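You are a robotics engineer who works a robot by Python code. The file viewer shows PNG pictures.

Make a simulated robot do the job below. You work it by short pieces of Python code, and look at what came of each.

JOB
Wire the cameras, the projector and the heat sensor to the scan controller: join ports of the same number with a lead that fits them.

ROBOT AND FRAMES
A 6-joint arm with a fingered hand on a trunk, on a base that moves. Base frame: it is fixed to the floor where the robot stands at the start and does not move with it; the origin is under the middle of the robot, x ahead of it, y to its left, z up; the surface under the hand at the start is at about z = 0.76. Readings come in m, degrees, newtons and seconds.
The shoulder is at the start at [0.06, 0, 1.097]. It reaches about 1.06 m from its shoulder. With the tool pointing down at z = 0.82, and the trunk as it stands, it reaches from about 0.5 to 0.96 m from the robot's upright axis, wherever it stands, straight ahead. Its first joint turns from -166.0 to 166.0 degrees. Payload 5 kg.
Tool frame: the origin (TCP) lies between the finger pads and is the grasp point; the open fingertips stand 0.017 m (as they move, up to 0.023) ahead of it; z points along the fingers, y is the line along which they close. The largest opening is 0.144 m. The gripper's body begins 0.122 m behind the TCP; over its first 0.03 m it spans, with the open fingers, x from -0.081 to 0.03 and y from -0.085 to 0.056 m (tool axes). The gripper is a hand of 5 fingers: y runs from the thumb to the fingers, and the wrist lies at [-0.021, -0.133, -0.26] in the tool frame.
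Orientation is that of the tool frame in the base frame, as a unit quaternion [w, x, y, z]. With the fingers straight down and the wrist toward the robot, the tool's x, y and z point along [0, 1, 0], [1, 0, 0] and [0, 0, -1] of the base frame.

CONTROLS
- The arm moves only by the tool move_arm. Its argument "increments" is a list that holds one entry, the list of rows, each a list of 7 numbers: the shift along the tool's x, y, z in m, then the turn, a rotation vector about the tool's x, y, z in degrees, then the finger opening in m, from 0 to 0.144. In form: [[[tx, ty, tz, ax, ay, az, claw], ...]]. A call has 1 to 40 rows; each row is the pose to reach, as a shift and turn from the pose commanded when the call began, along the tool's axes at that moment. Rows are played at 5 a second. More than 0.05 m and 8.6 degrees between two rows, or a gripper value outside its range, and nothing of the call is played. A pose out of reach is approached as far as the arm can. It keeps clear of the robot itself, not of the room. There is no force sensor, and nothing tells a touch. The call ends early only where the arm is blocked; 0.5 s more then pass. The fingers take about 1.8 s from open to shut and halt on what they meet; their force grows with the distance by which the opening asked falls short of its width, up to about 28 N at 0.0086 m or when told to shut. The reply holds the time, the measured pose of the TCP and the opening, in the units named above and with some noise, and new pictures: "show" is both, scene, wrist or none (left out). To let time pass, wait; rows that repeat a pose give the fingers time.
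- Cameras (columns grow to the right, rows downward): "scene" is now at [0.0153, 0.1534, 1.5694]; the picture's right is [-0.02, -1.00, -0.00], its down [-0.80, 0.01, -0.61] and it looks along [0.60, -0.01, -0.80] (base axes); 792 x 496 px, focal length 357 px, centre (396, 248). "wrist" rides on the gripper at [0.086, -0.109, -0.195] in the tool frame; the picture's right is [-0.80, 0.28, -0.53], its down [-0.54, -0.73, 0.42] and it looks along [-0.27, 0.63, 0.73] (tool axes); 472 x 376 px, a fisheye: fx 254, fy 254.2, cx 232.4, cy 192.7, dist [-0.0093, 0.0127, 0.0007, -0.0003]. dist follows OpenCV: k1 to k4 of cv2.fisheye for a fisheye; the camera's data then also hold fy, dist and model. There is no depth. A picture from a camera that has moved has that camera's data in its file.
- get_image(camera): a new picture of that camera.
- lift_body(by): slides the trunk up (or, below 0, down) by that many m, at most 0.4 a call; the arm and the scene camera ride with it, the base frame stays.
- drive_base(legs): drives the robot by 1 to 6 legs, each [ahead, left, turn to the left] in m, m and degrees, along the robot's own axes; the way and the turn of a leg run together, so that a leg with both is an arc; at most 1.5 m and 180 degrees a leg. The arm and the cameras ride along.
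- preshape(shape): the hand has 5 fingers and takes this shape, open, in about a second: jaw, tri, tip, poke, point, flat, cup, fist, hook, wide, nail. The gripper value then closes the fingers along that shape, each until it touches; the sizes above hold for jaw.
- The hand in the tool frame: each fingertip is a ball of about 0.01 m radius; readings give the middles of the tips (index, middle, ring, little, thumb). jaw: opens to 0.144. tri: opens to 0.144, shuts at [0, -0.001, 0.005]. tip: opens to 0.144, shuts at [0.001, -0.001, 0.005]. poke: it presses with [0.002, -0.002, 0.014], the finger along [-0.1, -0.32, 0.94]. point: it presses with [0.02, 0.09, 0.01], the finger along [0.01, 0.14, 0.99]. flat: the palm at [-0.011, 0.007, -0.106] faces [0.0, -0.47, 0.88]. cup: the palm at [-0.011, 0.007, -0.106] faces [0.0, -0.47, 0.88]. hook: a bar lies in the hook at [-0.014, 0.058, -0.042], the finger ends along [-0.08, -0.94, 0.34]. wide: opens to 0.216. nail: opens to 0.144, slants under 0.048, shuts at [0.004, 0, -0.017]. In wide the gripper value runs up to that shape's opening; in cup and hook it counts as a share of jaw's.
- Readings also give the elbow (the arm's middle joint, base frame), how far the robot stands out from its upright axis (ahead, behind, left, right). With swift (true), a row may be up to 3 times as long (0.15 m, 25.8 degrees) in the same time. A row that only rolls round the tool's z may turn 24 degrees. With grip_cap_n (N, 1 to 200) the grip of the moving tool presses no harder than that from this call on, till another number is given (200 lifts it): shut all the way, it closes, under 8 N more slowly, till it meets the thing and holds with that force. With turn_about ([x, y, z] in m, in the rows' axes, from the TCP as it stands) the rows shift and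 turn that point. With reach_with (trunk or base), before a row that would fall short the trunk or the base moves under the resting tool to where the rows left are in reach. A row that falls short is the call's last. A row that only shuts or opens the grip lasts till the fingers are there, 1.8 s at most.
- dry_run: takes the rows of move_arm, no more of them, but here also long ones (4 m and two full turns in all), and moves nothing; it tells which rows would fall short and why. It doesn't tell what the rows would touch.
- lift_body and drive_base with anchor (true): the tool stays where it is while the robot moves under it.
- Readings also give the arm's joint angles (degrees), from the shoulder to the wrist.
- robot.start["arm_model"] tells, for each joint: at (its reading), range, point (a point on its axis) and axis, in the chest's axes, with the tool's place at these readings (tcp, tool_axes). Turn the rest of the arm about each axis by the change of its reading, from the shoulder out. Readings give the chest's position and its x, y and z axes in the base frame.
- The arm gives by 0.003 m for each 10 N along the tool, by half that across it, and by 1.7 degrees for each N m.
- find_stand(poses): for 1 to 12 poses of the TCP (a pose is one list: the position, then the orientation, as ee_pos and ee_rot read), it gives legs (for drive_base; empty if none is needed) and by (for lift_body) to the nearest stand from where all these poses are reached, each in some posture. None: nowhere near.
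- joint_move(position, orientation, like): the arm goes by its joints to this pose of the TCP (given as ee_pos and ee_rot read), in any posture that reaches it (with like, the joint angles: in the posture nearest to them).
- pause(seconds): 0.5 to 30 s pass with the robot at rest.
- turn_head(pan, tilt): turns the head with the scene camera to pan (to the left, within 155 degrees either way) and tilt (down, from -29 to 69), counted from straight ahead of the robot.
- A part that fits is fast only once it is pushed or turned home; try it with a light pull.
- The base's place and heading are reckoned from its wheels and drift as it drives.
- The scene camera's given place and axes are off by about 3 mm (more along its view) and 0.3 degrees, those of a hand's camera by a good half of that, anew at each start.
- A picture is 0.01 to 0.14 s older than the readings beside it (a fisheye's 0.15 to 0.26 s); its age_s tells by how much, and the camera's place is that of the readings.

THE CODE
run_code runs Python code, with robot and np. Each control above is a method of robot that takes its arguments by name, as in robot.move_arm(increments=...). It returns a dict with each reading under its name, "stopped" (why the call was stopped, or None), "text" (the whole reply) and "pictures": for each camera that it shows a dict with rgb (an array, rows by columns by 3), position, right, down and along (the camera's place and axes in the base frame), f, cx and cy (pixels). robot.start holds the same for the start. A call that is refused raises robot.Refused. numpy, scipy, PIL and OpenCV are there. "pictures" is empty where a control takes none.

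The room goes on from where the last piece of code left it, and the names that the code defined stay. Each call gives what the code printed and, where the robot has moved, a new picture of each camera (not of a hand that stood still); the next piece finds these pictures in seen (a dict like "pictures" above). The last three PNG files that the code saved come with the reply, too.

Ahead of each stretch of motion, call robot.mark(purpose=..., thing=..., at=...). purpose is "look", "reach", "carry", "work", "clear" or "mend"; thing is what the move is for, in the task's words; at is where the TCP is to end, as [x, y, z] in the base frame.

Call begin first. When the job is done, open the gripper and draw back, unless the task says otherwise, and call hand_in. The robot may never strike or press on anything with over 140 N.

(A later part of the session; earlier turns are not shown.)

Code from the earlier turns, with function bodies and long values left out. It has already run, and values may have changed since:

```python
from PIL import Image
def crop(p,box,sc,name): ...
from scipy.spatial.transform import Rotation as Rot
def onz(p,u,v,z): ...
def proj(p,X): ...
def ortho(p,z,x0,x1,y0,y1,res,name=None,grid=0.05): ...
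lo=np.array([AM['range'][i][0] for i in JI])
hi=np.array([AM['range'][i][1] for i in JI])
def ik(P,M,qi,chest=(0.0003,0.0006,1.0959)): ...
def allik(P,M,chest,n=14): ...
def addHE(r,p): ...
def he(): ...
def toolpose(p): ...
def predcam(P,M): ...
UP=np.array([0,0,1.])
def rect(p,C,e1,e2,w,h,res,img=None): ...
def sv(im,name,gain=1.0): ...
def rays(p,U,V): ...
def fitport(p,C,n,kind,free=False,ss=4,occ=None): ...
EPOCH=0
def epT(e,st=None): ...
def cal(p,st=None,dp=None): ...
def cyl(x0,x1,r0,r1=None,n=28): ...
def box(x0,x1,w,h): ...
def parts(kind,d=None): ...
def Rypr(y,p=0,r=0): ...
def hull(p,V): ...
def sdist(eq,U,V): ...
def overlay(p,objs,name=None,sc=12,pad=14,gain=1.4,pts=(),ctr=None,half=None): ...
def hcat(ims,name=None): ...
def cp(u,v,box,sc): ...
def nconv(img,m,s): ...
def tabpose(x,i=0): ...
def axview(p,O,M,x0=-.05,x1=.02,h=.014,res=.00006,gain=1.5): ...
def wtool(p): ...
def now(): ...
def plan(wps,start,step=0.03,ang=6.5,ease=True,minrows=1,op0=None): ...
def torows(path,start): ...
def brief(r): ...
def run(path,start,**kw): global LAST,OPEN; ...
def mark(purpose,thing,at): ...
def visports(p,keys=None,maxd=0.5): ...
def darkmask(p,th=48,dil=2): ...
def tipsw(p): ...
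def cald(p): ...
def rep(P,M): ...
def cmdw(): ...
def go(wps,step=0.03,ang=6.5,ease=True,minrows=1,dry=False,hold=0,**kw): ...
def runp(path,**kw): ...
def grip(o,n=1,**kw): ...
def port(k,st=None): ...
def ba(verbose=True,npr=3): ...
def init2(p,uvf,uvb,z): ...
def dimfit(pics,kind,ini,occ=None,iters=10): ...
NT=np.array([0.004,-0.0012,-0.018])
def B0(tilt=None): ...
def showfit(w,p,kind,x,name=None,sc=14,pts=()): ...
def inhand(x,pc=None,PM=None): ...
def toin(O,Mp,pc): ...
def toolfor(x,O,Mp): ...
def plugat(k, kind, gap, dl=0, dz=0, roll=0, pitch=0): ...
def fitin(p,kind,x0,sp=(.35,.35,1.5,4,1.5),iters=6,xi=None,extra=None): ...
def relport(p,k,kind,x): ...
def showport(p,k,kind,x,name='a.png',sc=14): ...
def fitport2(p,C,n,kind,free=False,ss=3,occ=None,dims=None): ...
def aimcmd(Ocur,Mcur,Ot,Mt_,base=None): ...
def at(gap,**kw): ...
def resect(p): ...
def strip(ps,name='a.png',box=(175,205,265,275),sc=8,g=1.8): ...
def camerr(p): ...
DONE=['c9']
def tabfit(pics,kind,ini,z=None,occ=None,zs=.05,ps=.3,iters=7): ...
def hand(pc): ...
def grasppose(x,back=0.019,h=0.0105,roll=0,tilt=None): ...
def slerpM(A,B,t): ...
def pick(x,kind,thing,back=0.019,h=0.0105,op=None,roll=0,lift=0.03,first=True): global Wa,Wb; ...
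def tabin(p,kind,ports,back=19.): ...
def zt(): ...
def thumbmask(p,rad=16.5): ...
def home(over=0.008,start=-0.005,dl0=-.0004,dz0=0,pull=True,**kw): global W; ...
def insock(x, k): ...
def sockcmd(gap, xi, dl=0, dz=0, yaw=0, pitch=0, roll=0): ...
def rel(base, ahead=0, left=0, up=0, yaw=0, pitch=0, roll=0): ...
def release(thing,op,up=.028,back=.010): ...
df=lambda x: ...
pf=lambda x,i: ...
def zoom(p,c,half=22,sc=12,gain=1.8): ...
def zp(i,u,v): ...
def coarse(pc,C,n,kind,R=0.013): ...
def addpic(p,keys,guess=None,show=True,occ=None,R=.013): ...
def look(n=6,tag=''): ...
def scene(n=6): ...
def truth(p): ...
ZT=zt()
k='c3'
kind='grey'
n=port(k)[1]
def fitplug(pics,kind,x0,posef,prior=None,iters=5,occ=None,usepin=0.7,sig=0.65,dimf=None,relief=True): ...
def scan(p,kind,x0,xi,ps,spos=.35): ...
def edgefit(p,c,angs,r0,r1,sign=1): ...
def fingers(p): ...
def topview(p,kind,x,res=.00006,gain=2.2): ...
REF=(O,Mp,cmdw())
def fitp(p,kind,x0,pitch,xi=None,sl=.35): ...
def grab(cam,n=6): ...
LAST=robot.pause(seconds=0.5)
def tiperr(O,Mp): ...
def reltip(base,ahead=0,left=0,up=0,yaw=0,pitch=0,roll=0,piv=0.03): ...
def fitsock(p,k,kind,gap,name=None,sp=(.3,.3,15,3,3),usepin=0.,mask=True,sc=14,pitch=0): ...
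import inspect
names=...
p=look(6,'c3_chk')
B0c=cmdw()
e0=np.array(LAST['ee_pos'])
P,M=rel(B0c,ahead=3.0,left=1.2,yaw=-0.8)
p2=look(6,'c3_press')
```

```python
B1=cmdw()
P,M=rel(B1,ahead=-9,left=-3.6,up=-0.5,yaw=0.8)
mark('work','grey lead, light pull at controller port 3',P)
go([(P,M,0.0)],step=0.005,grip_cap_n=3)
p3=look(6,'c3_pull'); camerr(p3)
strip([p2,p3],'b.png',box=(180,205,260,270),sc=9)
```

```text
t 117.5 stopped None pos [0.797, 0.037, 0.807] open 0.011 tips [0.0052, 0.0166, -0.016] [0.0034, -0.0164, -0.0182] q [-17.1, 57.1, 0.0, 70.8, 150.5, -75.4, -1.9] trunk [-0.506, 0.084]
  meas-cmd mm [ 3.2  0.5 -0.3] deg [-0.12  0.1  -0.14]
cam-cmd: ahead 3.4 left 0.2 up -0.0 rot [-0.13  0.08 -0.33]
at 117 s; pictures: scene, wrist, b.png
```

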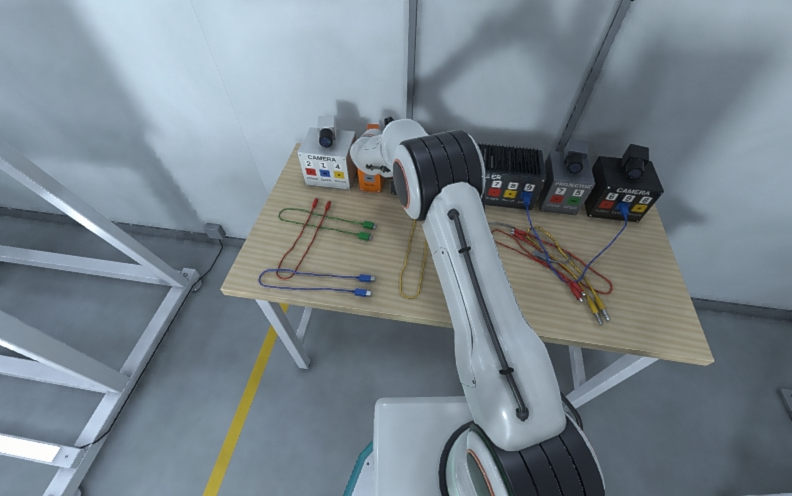

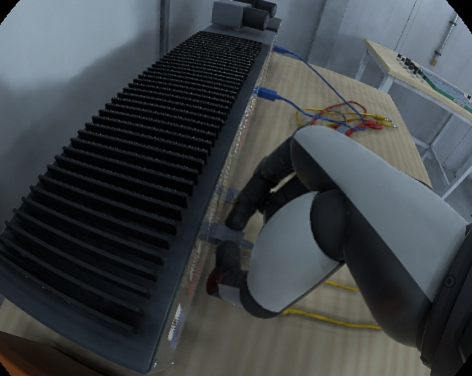

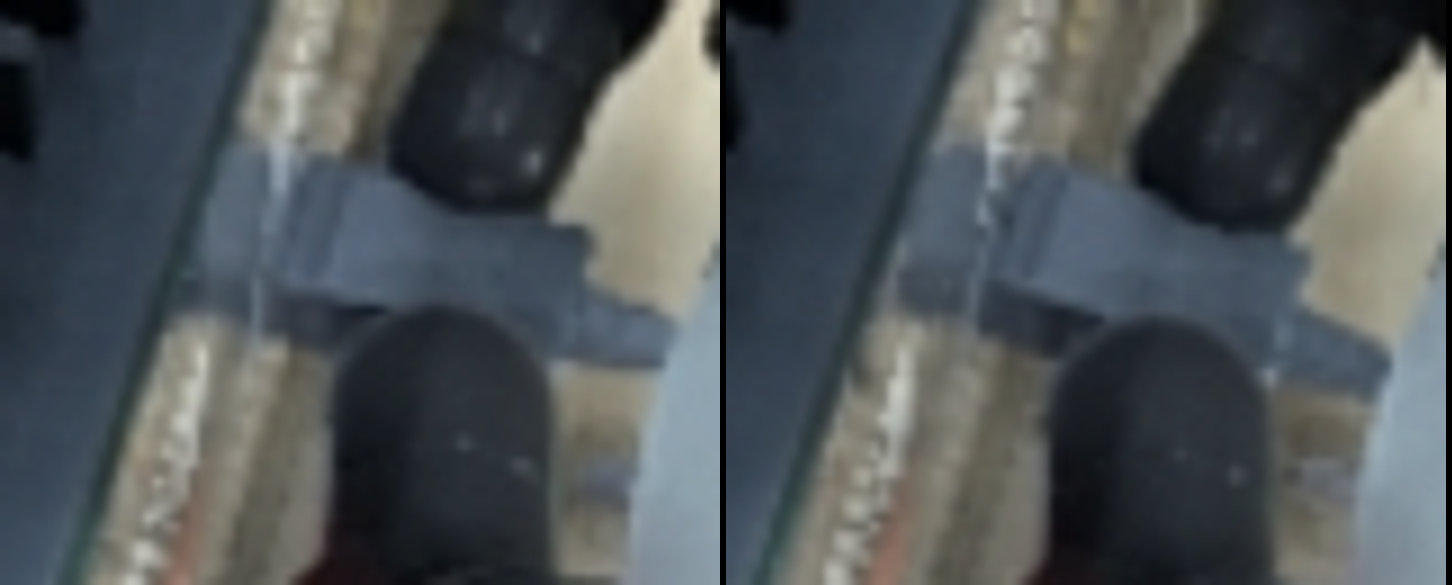

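```python
DONE.append('c3')
S=scene(8)
ortho(cal(S),ZT+0.005,0.36,0.80,-0.52,-0.05,0.0005,'a.png')
crop(S,(470,190,640,335),6,'b.png')
```

```text
at 117 s; pictures: a.png, b.png
```

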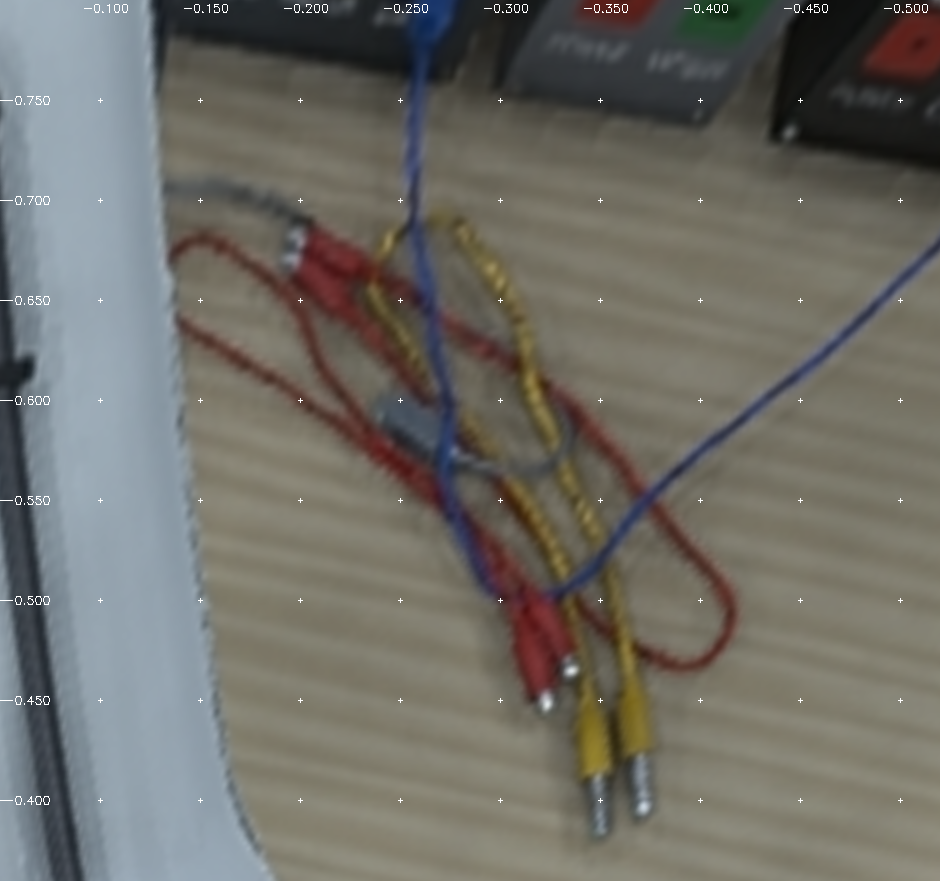

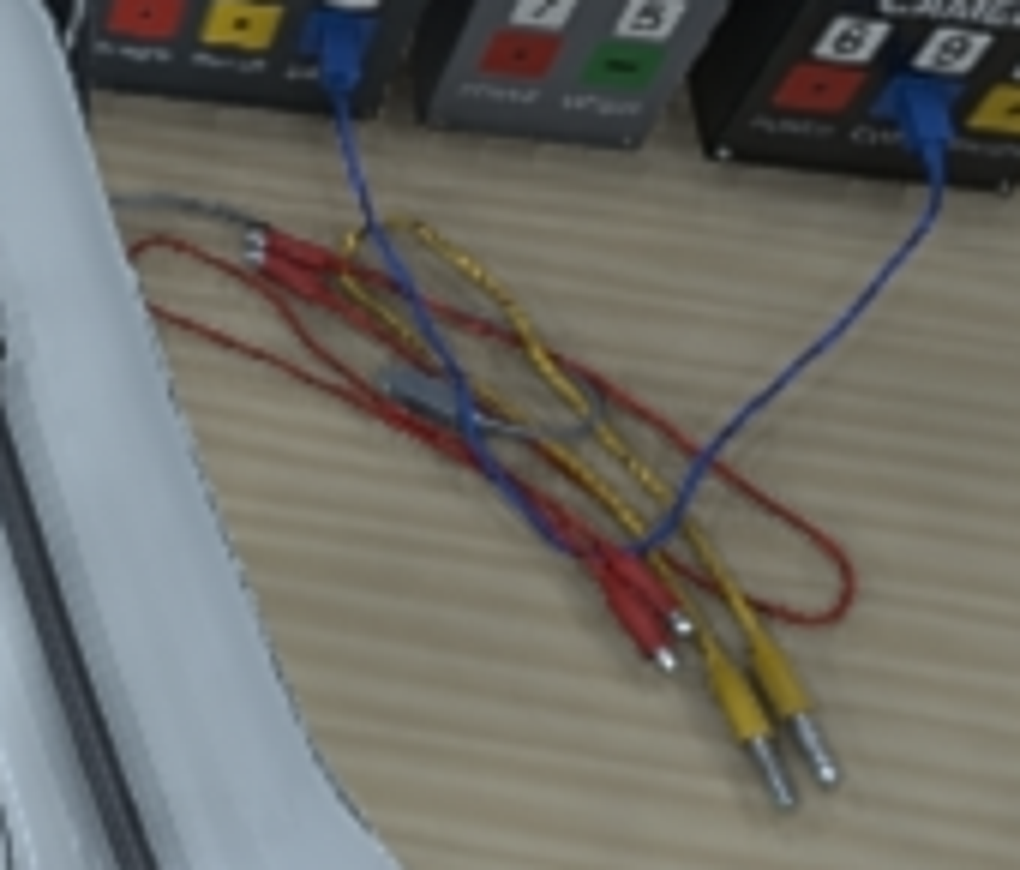

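```python
Sc=cal(S)
box=(470,190,640,335)
x0,L=init2(Sc,cp(398,381,box,6),cp(462,410,box,6),ZT+0.0055); print(x0,L)
xg=tabfit([Sc],'grey',x0)
overlay(Sc,[('grey',*tabpose(xg))],'a.png',sc=24,pad=14)
qn=np.array(LAST['joint_angles']) if 'joint_angles' in LAST else None
print([k_ for k_ in LAST.keys()]); print(lo,hi)
Pg,Mg=grasppose(xg,0.019)
print(Pg,allik(Pg,Mg,(0.0003,0.0006,1.0959)))
XI=np.array([19.5,-0.5,-6.6,0,0,0])
for kk,kd in (('d3','grey'),('c1','blue'),('d1','blue'),('c5','green'),('d5','green'),('d2','red'),('c4','yellow')):
    P,M=toolfor(XI,*plugat(kk,kd,0.0))
    for ch in ((0,0),(0,0.2),(0.05,0.4),(0.08,0.6)):
        q,e=ik(P,M,[-17,57,0,70,150,-75,-2],(ch[0],ch[1],1.096))
        print(kk,ch,q.round(0),'%.4f'%e)
```

```text
[np.float64(594.9801534907269), np.float64(-245.69265163483752), np.float64(56.42123701027779)] 0.03021934714843305
Traceback (most recent call last):
  File "code42", line 8, in tabfit
    x,sd,rms=fitplug(pics,kind,[ini[0],ini[1],z,ini[2],0],tabpose,prior=lambda x:[x[4]/ps,(x[2]-z)/zs],iters=iters,occ=occ)
             ~~~~~~~^^^^^^^^^^^^^^^^^^^^^^^^^^^^^^^^^^^^^^^^^^^^^^^^^^^^^^^^^^^^^^^^^^^^^^^^^^^^^^^^^^^^^^^^^^^^^^^^^^^^^^^
  File "code76", line 15, in fitplug
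    rs,hr=regions(p,x,i); al=np.vstack([h[0] for t,h in rs]); H,Wd=p['rgb'].shape[:2]
          ~~~~~~~^^^^^^^
  File "code76", line 6, in regions
    O,M=posef(x,i); d=dimf(x) if dimf else DIM[kind]; ps=parts(kind,d); c=M.T@(p['position']-O); pf_=c[0]>0
                                                         ~~~~~^^^^^^^^
  File "code13", line 41, in parts
    return [box(-d['L'],0,d['W'],d['H']),box(-1,d['pl'],d['pw'],d['ph']),cyl(-d['L']-10,-d['L']+1,2.6,3.4)]
            ~~~^^^^^^^^^^^^^^^^^^^^^^^^^
TypeError: 'tuple' object is not callable
at 117 s; pictures: none, as the robot has not moved
```

```python
def box(x0,x1,w,h): return np.array([[x,y,z] for x in(x0,x1) for y in(-w/2,w/2) for z in(-h/2,h/2)])*1e-3
xg=tabfit([Sc],'grey',x0)
overlay(Sc,[('grey',*tabpose(xg))],'a.png',sc=20,pad=14)
print([k_ for k_ in LAST.keys()]); print(lo,hi)
Pg,Mg=grasppose(xg,0.019)
print(Pg,[q.round(0) for q in allik(Pg,Mg,(0.0003,0.0006,1.0959))])
XI=np.array([19.5,-0.5,-6.6,0,0,0])
for kk,kd in (('d3','grey'),('c1','blue'),('d1','blue'),('c5','green'),('d5','green'),('d2','red'),('c4','yellow')):
    P,M=toolfor(XI,*plugat(kk,kd,0.0))
    for ch in ((0,0),(0,0.2),(0.05,0.4),(0.08,0.6)):
        q,e=ik(P,M,[-17,57,0,70,150,-75,-2],(ch[0],ch[1],1.096))
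        print(kk,ch,q.round(0),'%.4f'%e)
```

```text
grey table pose [ 593.44 -244.61  765.78   55.24    0.12] sd [0.27 0.27 0.05 0.99 0.31] rms 0.88
['stopped', 'text', 't', 'ee_pos', 'ee_rot', 'opening', 'shape', 'fingertips', 'joint angles', 'elbow', "joints allow a turn about the tool's z of", 'trunk travel left (down, up)', 'robot x, y, heading', 'stands out', 'chest position', 'chest axes', 'head pan, tilt', 'pictures']
[-164.  -84.    2. -164. -164. -172.] [164. 118. 147. 164. 164. 172.]
[ 0.58674682 -0.25635259  0.753151  ] [array([ 42.,  42.,   0., 117., -52., -38.,  80.]), array([  42.,   42.,    0.,  117.,  108.,   38., -119.])]
d3 (0, 0) [-31.  75.   0.  38. 161. -94.   4.] 0.0000
d3 (0, 0.2) [-16.  58.   0.  71. 143. -69.  -1.] 0.0000
d3 (0.05, 0.4) [  2.  48.   0.  91. 122. -51.  -3.] 0.0000
d3 (0.08, 0.6) [ 21.  49.   0.  88. 110. -36. -15.] 0.0000
c1 (0, 0) [-24.  61.   0.  66. 150. -78.   4.] 0.0000
c1 (0, 0.2) [ -7.  52.   0.  82. 133. -60.  -2.] 0.0000
c1 (0.05, 0.4) [ 12.  47.   0.  92. 114. -43.  -7.] 0.0000
c1 (0.08, 0.6) [ 31.  53.   0.  81. 109. -30. -25.] 0.0000
d1 (0, 0) [ -38.   87.    0.   17.  164. -100.    5.] 0.0554
d1 (0, 0.2) [-26.  72.   0.  44. 157. -87.   0.] 0.0000
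d1 (0.05, 0.4) [-11.  52.   0.  83. 135. -62.   1.] 0.0000
d1 (0.08, 0.6) [  8.  48.   0.  91. 117. -46.  -6.] 0.0000
c5 (0, 0) [-10.  49.   0.  88. 132. -60.   2.] 0.0000
c5 (0, 0.2) [ 10.  49.   0.  88. 118. -45.  -9.] 0.0000
c5 (0.05, 0.4) [ 29.  52.   0.  83. 108. -31. -22.] 0.0000
c5 (0.08, 0.6) [ 44.  67.   0.  53. 140. -25. -70.] 0.0000
d5 (0, 0) [ 22.  47.   0.  93. 105. -35. -10.] 0.0000
d5 (0, 0.2) [ 38.  60.   0.  67. 123. -26. -47.] 0.0000
d5 (0.05, 0.4) [ 51.  86.   0.  20. 164. -34. -95.] 0.0192
d5 (0.08, 0.6) [  60.   91.    0.   13.  164.  -23. -105.] 0.1475
d2 (0, 0) [-40.  88.   0.  14. 164. -98.   4.] 0.0799
d2 (0, 0.2) [-28.  84.   0.  21. 164. -99.  -1.] 0.0006
d2 (0.05, 0.4) [-15.  55.   0.  77. 140. -67.   1.] 0.0000
d2 (0.08, 0.6) [  4.  48.   0.  90. 121. -49.  -4.] 0.0000
c4 (0, 0) [-14.  49.   0.  89. 135. -63.   5.] 0.0000
c4 (0, 0.2) [  5.  47.   0.  93. 119. -48.  -3.] 0.0000
c4 (0.05, 0.4) [ 25.  47.   0.  92. 103. -33. -13.] 0.0000
c4 (0.08, 0.6) [ 42.  59.   0.  68. 122. -22. -51.] 0.0000
at 117 s; pictures: a.png
```

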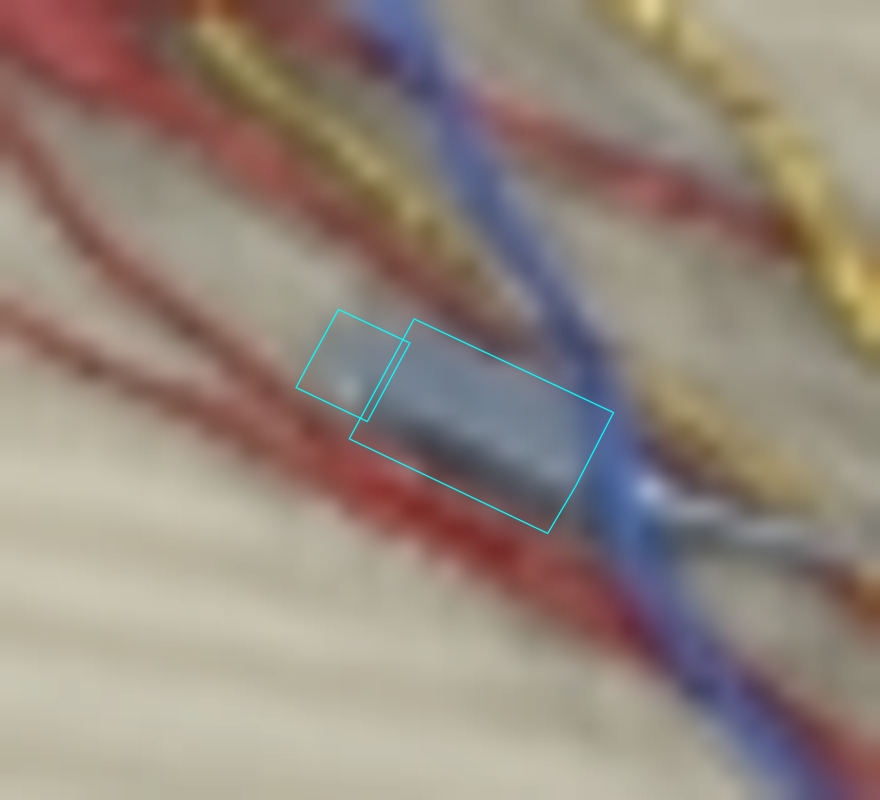

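```python
def qnow(): return np.array(LAST['joint angles'],float)
def chest(): 
    Re,te=epT(EPOCH); return Re@np.array(LAST['chest position'])+te
def chk(wps,step=0.03,ang=6.5,q=None,start=None,every=3):
    path=plan(wps,start or cmdw(),step,ang); q=qnow() if q is None else q; out=[]; mx=0
    Rh=np.array(LAST['chest axes']).T; hd=np.arctan2(Rh[1,0],Rh[0,0]); Rz=Rot.from_rotvec([0,0,-hd]).as_matrix(); ch=np.array(LAST['chest position'])
    for i,(P,M,o) in enumerate(path):
        Pr,Mr=rep(P,M); q2,e=ik(Rz@(Pr-ch),Rz@Mr,q,(0,0,0)); mx=max(mx,abs(q2-q).max()); 
        if i%every==0 or i==len(path)-1 or e>1e-3: print(i,P.round(3),q2.round(0),'ERR %.4f'%e if e>1e-3 else '')
        q=q2
    print('rows',len(path),'max joint step %.1f'%mx); return q
k='c3'
P,M=cmdw(); n=port(k)[1]
w1=(P+UP*.028-n*.010,M,0.021)
Pg,Mg=grasppose(xg,0.018)
w2=(P+UP*.05-n*.07,slerpM(M,Mg,.15),0.02)
w3=(Pg+UP*.045,Mg,0.019)
chk([w1,w2,w3])
```

```text
0 [0.791 0.037 0.821] [-17.  55.   0.  73. 151. -75.  -2.] 
3 [0.723 0.048 0.857] [-19.  38.   0.  98. 138. -62.  -2.] 
6 [0.673 0.029 0.856] [-16.  27.   0. 117. 115. -46.  -1.] 
9 [ 0.63  -0.028  0.85 ] [ -4.  20.   0. 132.  74. -30.  13.] 
12 [ 0.599 -0.122  0.832] [ 19.  21.   0. 136.   1. -26.  53.] 
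15 [ 0.587 -0.241  0.802] [ 41.  33.   0. 122. -55. -34.  84.] 
16 [ 0.587 -0.256  0.798] [ 42.  35.   0. 119. -60. -36.  87.] 
rows 17 max joint step 25.7
at 117 s; pictures: none, as the robot has not moved
```

```python
w1=release('grey lead, controller port 3',0.021)
mark('reach','grey lead, second plug',Pg)
go([w1,w2,w3],step=0.035)
Wg=look(6,'gyb_pre')
Image.fromarray(Wg['rgb']).resize((944,752),Image.BICUBIC).save('a.png')
print(visports(Wg))
overlay(cal(Wg),[('grey',*tabpose(xg))],'b.png',sc=8,pad=45,gain=1.5);
```

```text
t 118.8 stopped None pos [0.7947, 0.038, 0.8067] open 0.021 tips [0.0044, 0.022, -0.0157] [0.003, -0.0204, -0.0183] q [-17.2, 57.1, 0.0, 70.9, 150.6, -75.5, -1.8] trunk [-0.506, 0.084]
  meas-cmd mm [ 0.9  1.5 -0.6] deg [-0.23  0.11 -0.17]
t 123.6 stopped None pos [0.5896, -0.2545, 0.8012] open 0.0207 tips [0.0042, 0.0212, -0.0155] [0.003, -0.0204, -0.0183] q [41.9, 34.3, 0.0, 119.5, -59.3, -35.4, 87.4] trunk [-0.506, 0.084]
  meas-cmd mm [2.3 1.  3. ] deg [-0.04 -0.01  0.17]
['c4', 'c5', 'c6', 'c7', 'c8', 'c9', 'd7', 'd5', 'd6', 'd9', 'd8']
at 124 s; pictures: scene, wrist, a.png, b.png
```

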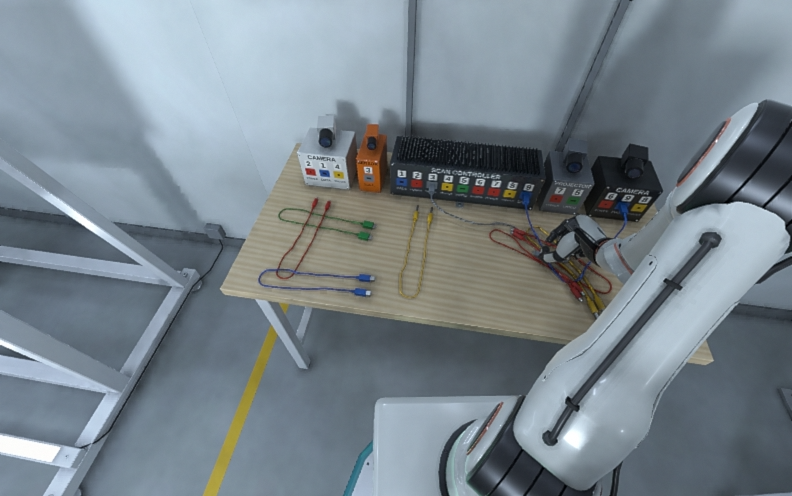

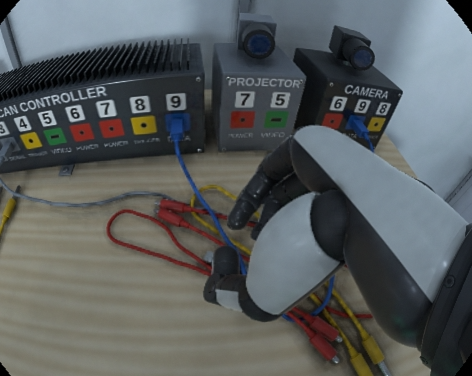

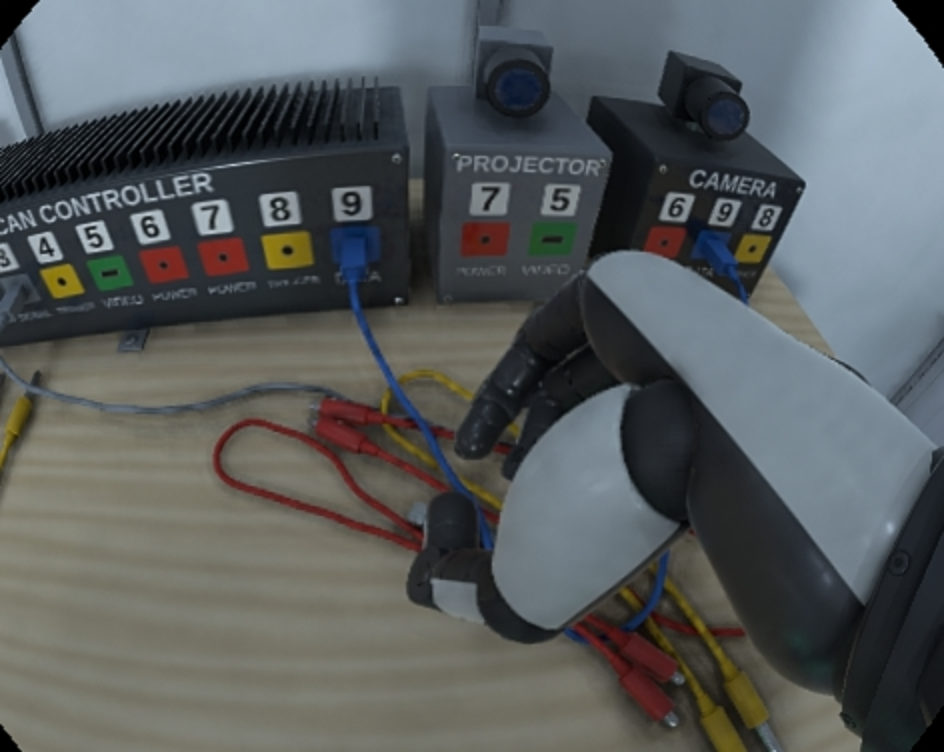

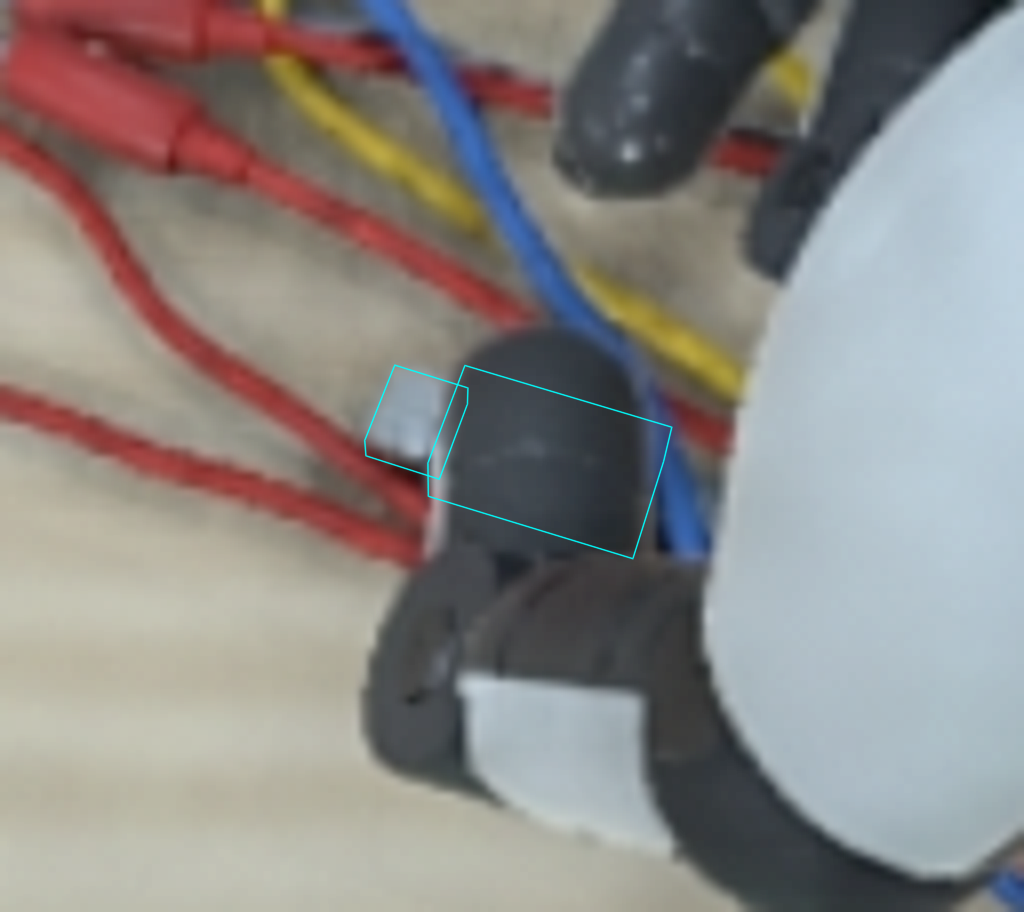

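```python
addpic(Wg,['c4','c5','c6','c7','c8','d7','d5','d6']); resect(Wg); truth(Wg)
wc=cald(Wg)
def bluepts(p,u0,u1,v0,v1):
    im=p['rgb'].astype(float); s=np.clip(im[...,2]-im[...,0]-25,0,None); out=[]
    for v in range(v0,v1):
        r_=s[v,u0:u1]
        if r_.max()>8:
            j=r_.argmax(); a=max(j-3,0); ww=r_[a:j+4]; out.append((u0+a+(ww*np.arange(len(ww))).sum()/ww.sum(),v))
    return np.array(out)
bw=bluepts(Wg,172,250,150,272); bs=bluepts(S,520,565,208,275)
O,Mp=tabpose(xg)
for uv in bw[::8]:
    best=None
    for z in np.arange(ZT,ZT+.07,.0005):
        X=onz(wc,*uv,z); u,v=proj(Sc,X); d=abs(u-np.interp(v,bs[:,1],bs[:,0]))
        if best is None or d<best[0]: best=(d,X)
    X=best[1]; print(uv.round(0),X.round(4),'h %.1f'%((X[2]-ZT)*1e3),'plug axes',((X-O)@Mp*1e3).round(1),'%.2f'%best[0])
a=ortho(wc,ZT+.003,.54,.68,-.32,-.18,.00025,None,.02); b=ortho(Sc,ZT+.003,.54,.68,-.32,-.18,.00025,None,.02)
hcat([a,b],'a.png');
x2=tabfit([Sc,wc],'grey',[xg[0],xg[1],xg[3]],occ=[None,thumbmask(Wg)])
```

```text
c4 [-1.64  2.26] rms 5.6  | c5 [-1.43  2.11] rms 3.8  | c6 [-1.29  2.03] rms 3.5  | c7 [-1.09  2.08] rms 4.9  | c8 [-0.8   2.04] rms 4.5  | d7 [-0.23  1.79] rms 2.7  | d5 [-0.05  1.71] rms 2.1  | d6 [0.18 1.74] rms 8.2  | 
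resect [-0.3   0.68 -0.19] [-0.16  0.   -0.08] px [ 0.05  0.02  0.01 -0.02 -0.05 -0.03 -0.05  0.03  0.    0.03  0.02 -0.03  0.03 -0.04 -0.02  0.04]
true-cmd (ahead,left,up) [0.5  1.49 3.32] rot [0.01 0.03 0.06]
[177. 150.] [ 0.7104 -0.2321  0.8177] h 57.5 plug axes [ 77.1 -89.   51.8] 0.04
[180. 158.] [ 0.7013 -0.2334  0.8127] h 52.5 plug axes [ 70.9 -82.2  46.8] 0.03
[183. 166.] [ 0.6929 -0.2353  0.8072] h 47.0 plug axes [ 64.5 -76.4  41.3] 0.03
[187. 174.] [ 0.684  -0.2378  0.8022] h 42.0 plug axes [ 57.3 -70.5  36.3] 0.02
[191. 182.] [ 0.6761 -0.2409  0.7962] h 36.0 plug axes [ 50.2 -65.8  30.4] 0.01
[195. 190.] [ 0.6657 -0.2434  0.7932] h 33.0 plug axes [ 42.2 -58.7  27.4] 0.02
[200. 198.] [ 0.6555 -0.2464  0.7902] h 30.0 plug axes [ 34.  -52.   24.4] 0.01
[206. 206.] [ 0.6449 -0.2505  0.7877] h 27.5 plug axes [ 24.5 -45.6  21.9] 0.01
[212. 214.] [ 0.6352 -0.2546  0.7842] h 24.0 plug axes [ 15.6 -40.   18.4] 0.02
[216. 222.] [ 0.6249 -0.2566  0.7827] h 22.5 plug axes [  8.1 -32.7  16.9] 0.02
[221. 230.] [ 0.6144 -0.2582  0.7822] h 22.0 plug axes [  0.8 -25.   16.5] 0.02
[225. 238.] [ 0.6038 -0.2601  0.7822] h 22.0 plug axes [ -6.8 -17.4  16.5] 0.00
[232. 246.] [ 0.5954 -0.265   0.7772] h 17.0 plug axes [-15.6 -13.2  11.5] 0.02
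[241. 262.] [ 0.5775 -0.2694  0.7717] h 11.5 plug axes [-29.5  -1.    6. ] 0.00
[243. 270.] [ 0.5673 -0.2679  0.7747] h 14.5 plug axes [-34.1   8.2   9. ] 0.02
grey table pose [ 593.03 -244.21  765.8    54.74   -0.11] sd [0.11 0.11 0.05 0.57 0.31] rms 0.76
at 124 s; pictures: a.png
```

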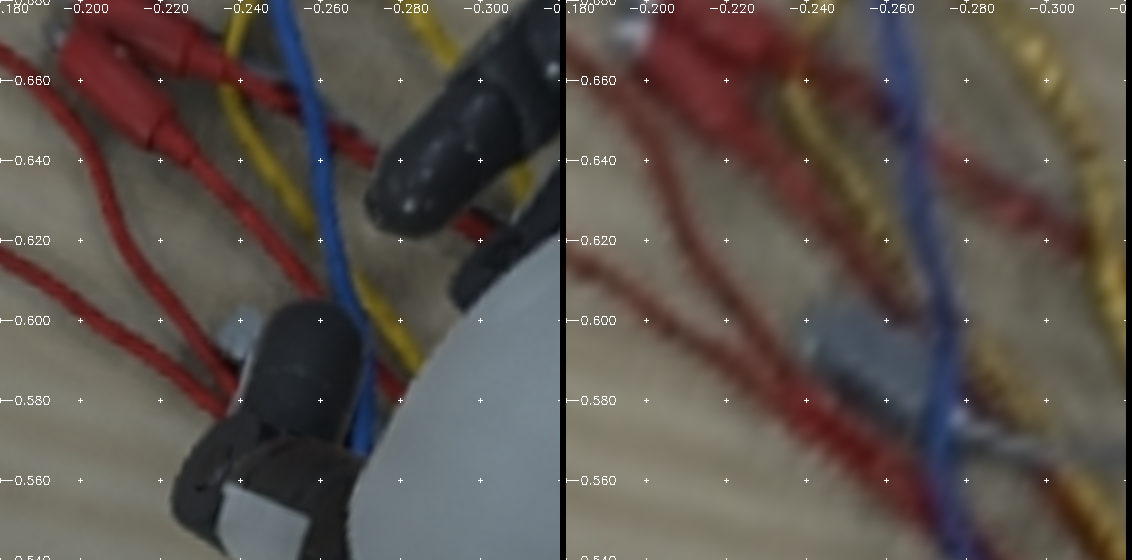

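```python
xg=x2
d=np.array([0.0007,0.0013,0.002])   # measured offset of the hand
Pa,Mg=grasppose(xg,0.001,h=0.040); Pb,_=grasppose(xg,0.002,h=0.021); Pc,_=grasppose(xg,0.018,h=0.014)
mark('reach','grey lead, second plug',Pc)
go([(Pa-d,Mg,0.019),(Pb-d,Mg,0.019),(Pc-d,Mg,0.019)],step=0.012)
Wh=look(6,'gyb_down')
addpic(Wh,['c5','c6','c7','c8','d7','d5']); resect(Wh); truth(Wh)
wc=cald(Wh); P,M=hand(wc); O,Mp=tabpose(xg); print('pinch in plug axes',((P+M@NT-O)@Mp*1e3).round(1),'h',(P+M@NT)[2]-ZT)
overlay(wc,[('grey',*tabpose(xg))],'b.png',sc=9,pad=36,gain=1.6);
```

```text
t 125.4 stopped None pos [0.5911, -0.2531, 0.7571] open 0.0207 tips [0.0042, 0.0221, -0.0149] [0.005, -0.0201, -0.018] q [41.8, 40.7, 0.0, 117.7, -50.9, -38.0, 79.3] trunk [-0.506, 0.084]
  meas-cmd mm [5.  3.3 2.4] deg [-0.34 -0.38  0.48]
(settled after 1 pictures)
c5 [0.05 1.96] rms 3.9  | c6 [0.11 1.95] rms 3.8  | c7 [0.24 1.92] rms 4.2  | c8 [0.38 1.85] rms 4.5  | d7 [0.61 1.53] rms 2.7  | d5 [0.64 1.42] rms 2.2  | 
resect [0.29 0.47 0.43] [-0.14  0.07 -0.1 ] px [-0.01 -0.04 -0.02  0.01  0.    0.04  0.04  0.05  0.01 -0.01 -0.02 -0.02]
true-cmd (ahead,left,up) [3.24 2.71 4.33] rot [-0.18 -0.2   0.29]
pinch in plug axes [-15.6  -1.9  10.7] h 0.0163332144279682
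at 126 s; pictures: scene, wrist, b.png
```

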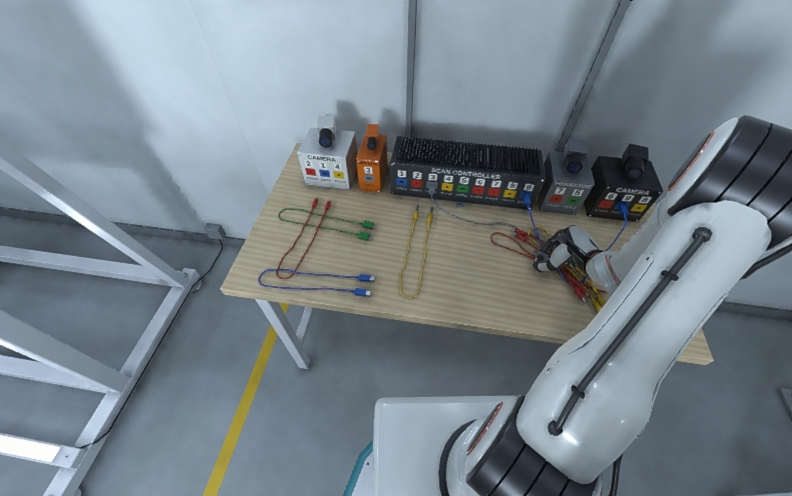

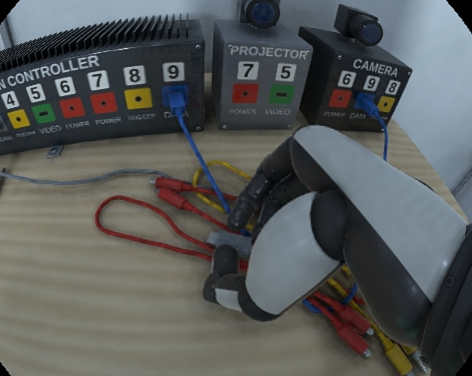

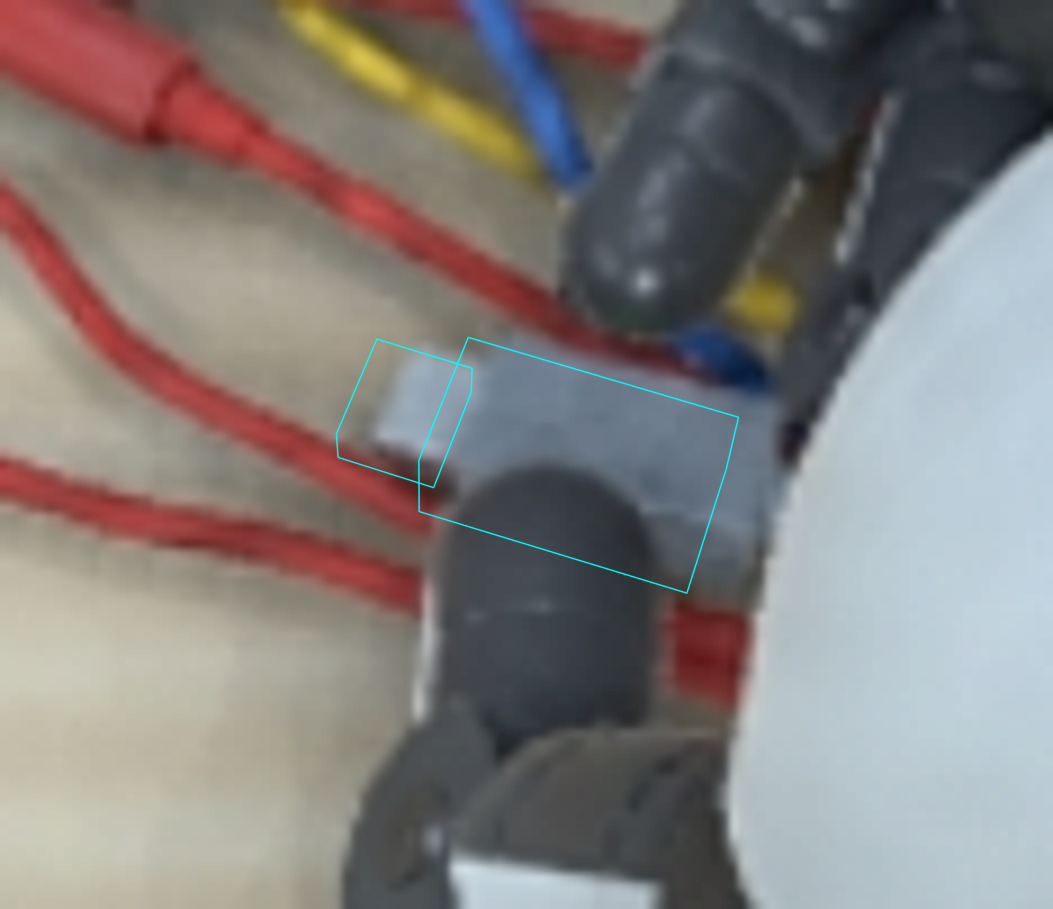

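```python
P,M=cmdw()
grip(0.0,1,grip_cap_n=8)
Wi=look(6,'gyb_shut')
strip([Wh,Wi],'b.png',box=(190,200,275,275),sc=9)
```

```text
t 127.6 stopped None pos [0.5899, -0.2528, 0.7574] open 0.0156 tips [0.0042, 0.0184, -0.0157] [0.004, -0.0148, -0.0195] q [41.8, 40.8, 0.0, 117.7, -50.8, -37.9, 79.2] trunk [-0.506, 0.084]
  meas-cmd mm [3.8 3.6 2.7] deg [-0.26 -0.46  0.37]
at 128 s; pictures: scene, wrist, b.png
```

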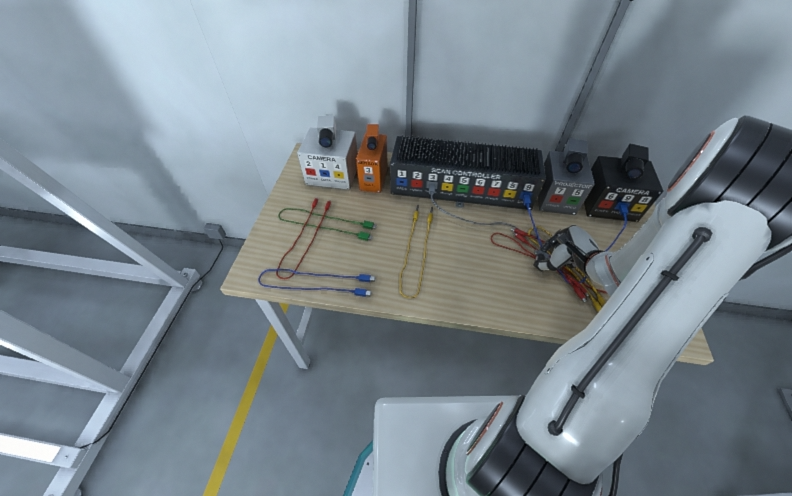

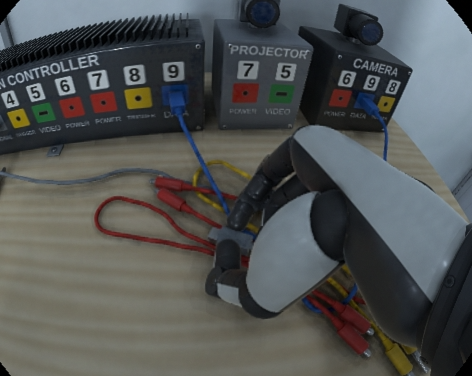

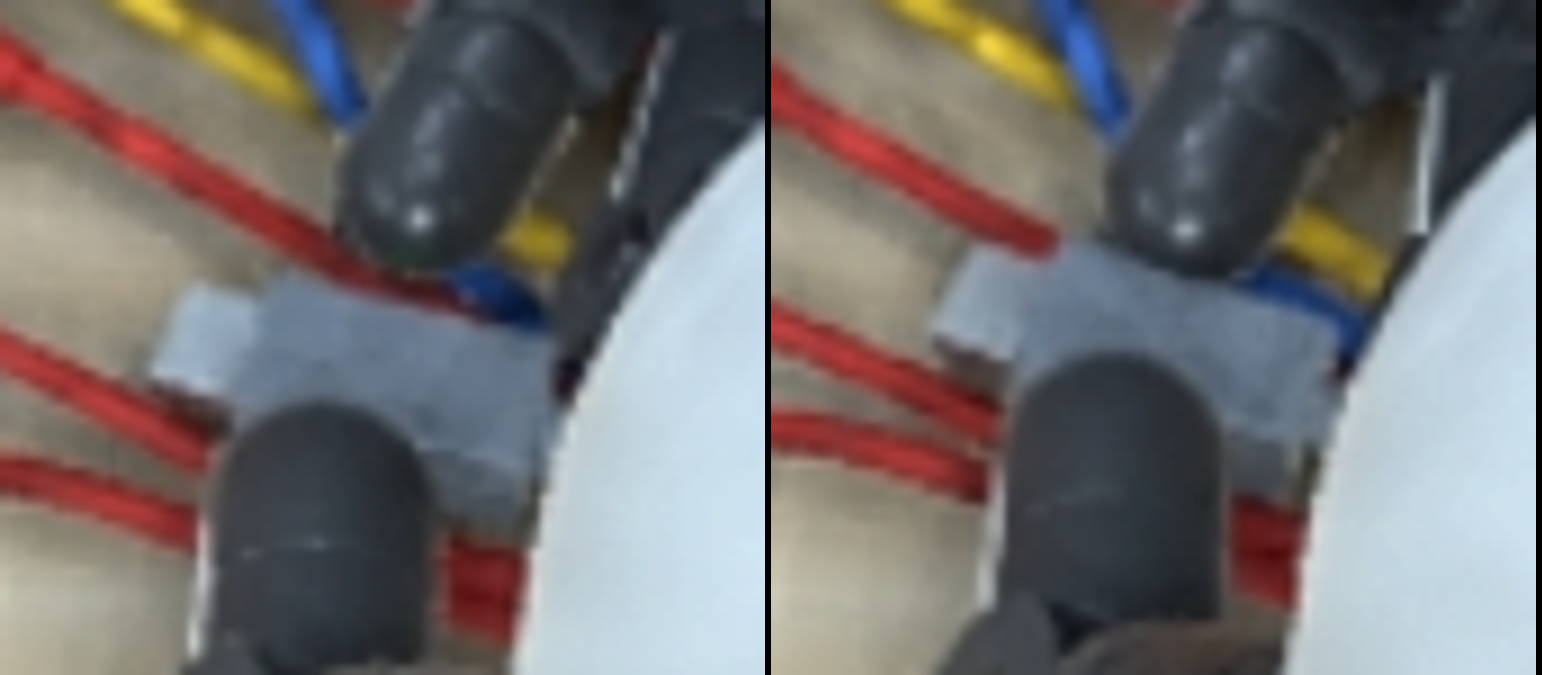

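```python
P,M=cmdw(); hd=Mp[:,0]
Q1=P+UP*.016+hd*.004; Q2=P+UP*.028+hd*.05+np.array([-.01,.01,0])
mark('carry','grey lead, second plug',Q2)
go([(Q1,M,0.0),(Q2,M,0.0)],step=0.012,grip_cap_n=12)
Wj=look(6,'gyb_lift')
addpic(Wj,['c5','c6','c7','c8','d7','d5']); resect(Wj); truth(Wj)
xi=fitin(Wj,'grey',np.array([12,-.5,-9,0,0,0]),sp=(1,3,8,8,8))
a=showfit(cald(Wj),Wj,'grey',xi,'b.png',sc=14)
Image.fromarray(Wj['rgb']).resize((944,752),Image.BICUBIC).save('a.png')
```

```text
t 130.4 stopped None pos [0.6055, -0.2047, 0.7815] open 0.0128 tips [0.0039, 0.0167, -0.0156] [0.0037, -0.0141, -0.0185] q [35.5, 35.5, 0.0, 122.2, -45.0, -34.6, 77.8] trunk [-0.506, 0.084]
  meas-cmd mm [ 0.5  0.9 -1.1] deg [0.04 0.1  0.17]
c5 [ 0.95 -0.91] rms 4.5  | c6 [ 0.72 -0.92] rms 4.2  | c7 [ 0.53 -1.07] rms 4.1  | c8 [ 0.41 -1.09] rms 4.8  | d7 [-0.12 -1.16] rms 2.6  | d5 [-0.39 -1.23] rms 2.2  | 
resect [ 0.06 -0.56  0.56] [ 0.1   0.03 -0.02] px [ 0.03  0.01 -0.    0.03 -0.03 -0.03  0.02 -0.03  0.01  0.01 -0.04 -0.  ]
true-cmd (ahead,left,up) [0.08 0.94 0.36] rot [ 0.05 -0.09  0.01]
in hand [12.53 -0.9  -8.39  0.5  -0.93 -2.33] rms 0.41
at 130 s; pictures: scene, wrist, b.png, a.png
```

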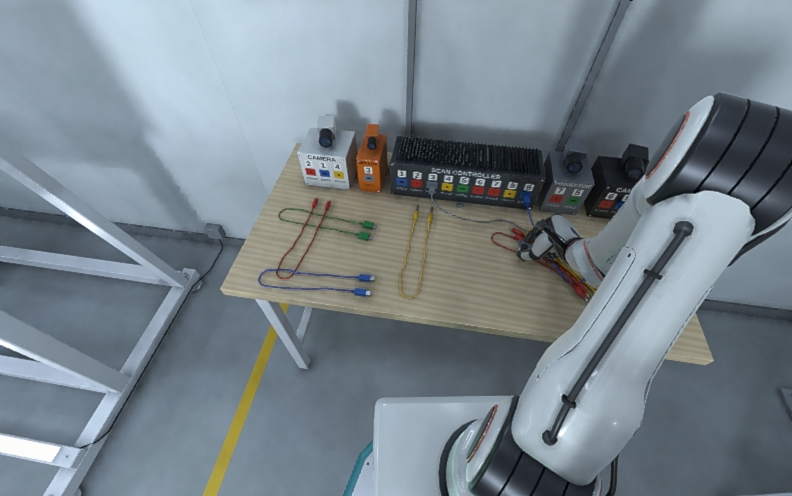

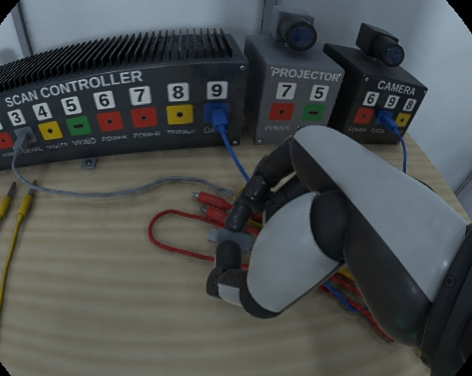

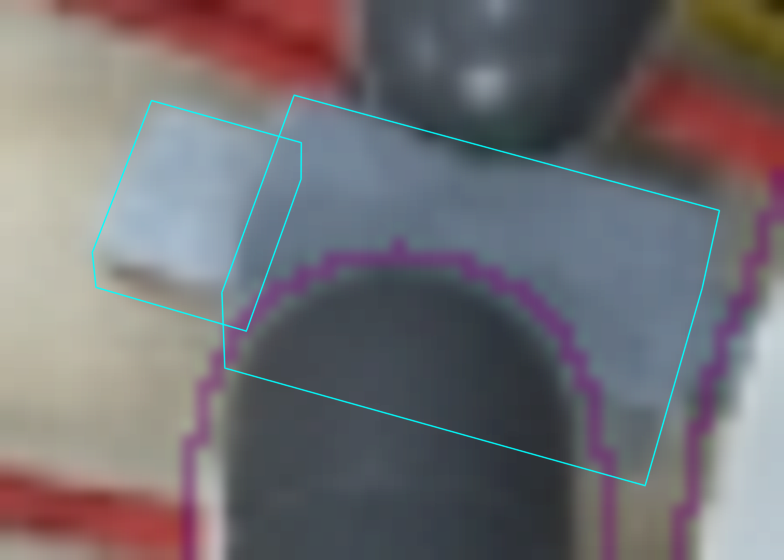

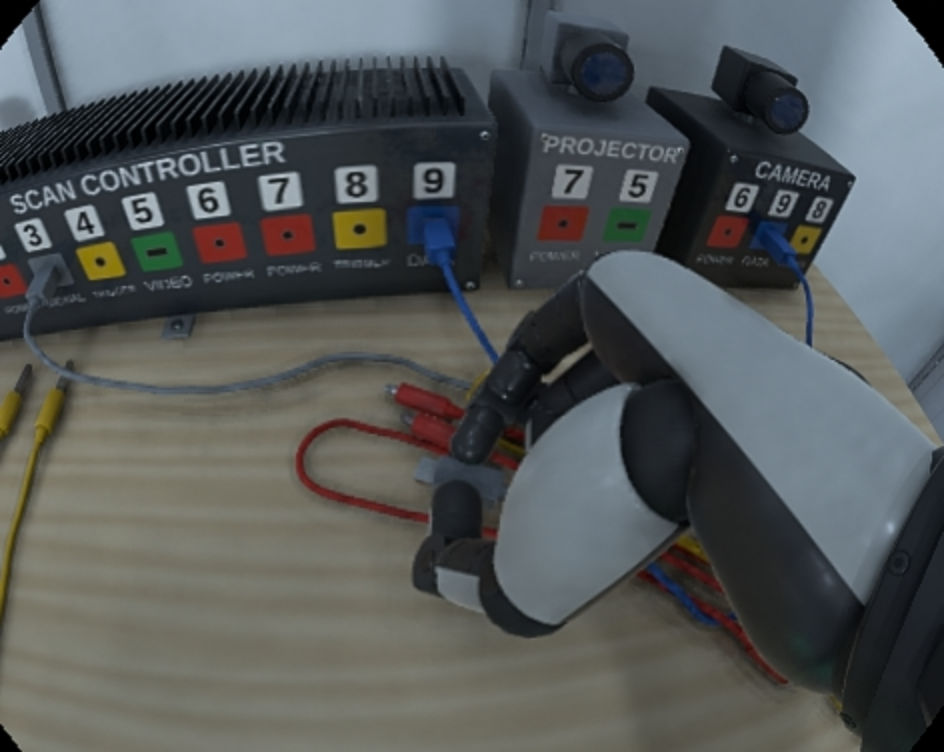

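```python
S2=scene(8)
crop(S2,(470,190,640,335),6,'b.png')
crop(S,(515,215,615,300),10,'a.png')
crop(Wg,(150,175,290,290),8,'c.png')
```

```text
at 130 s; pictures: b.png, a.png, c.png
```

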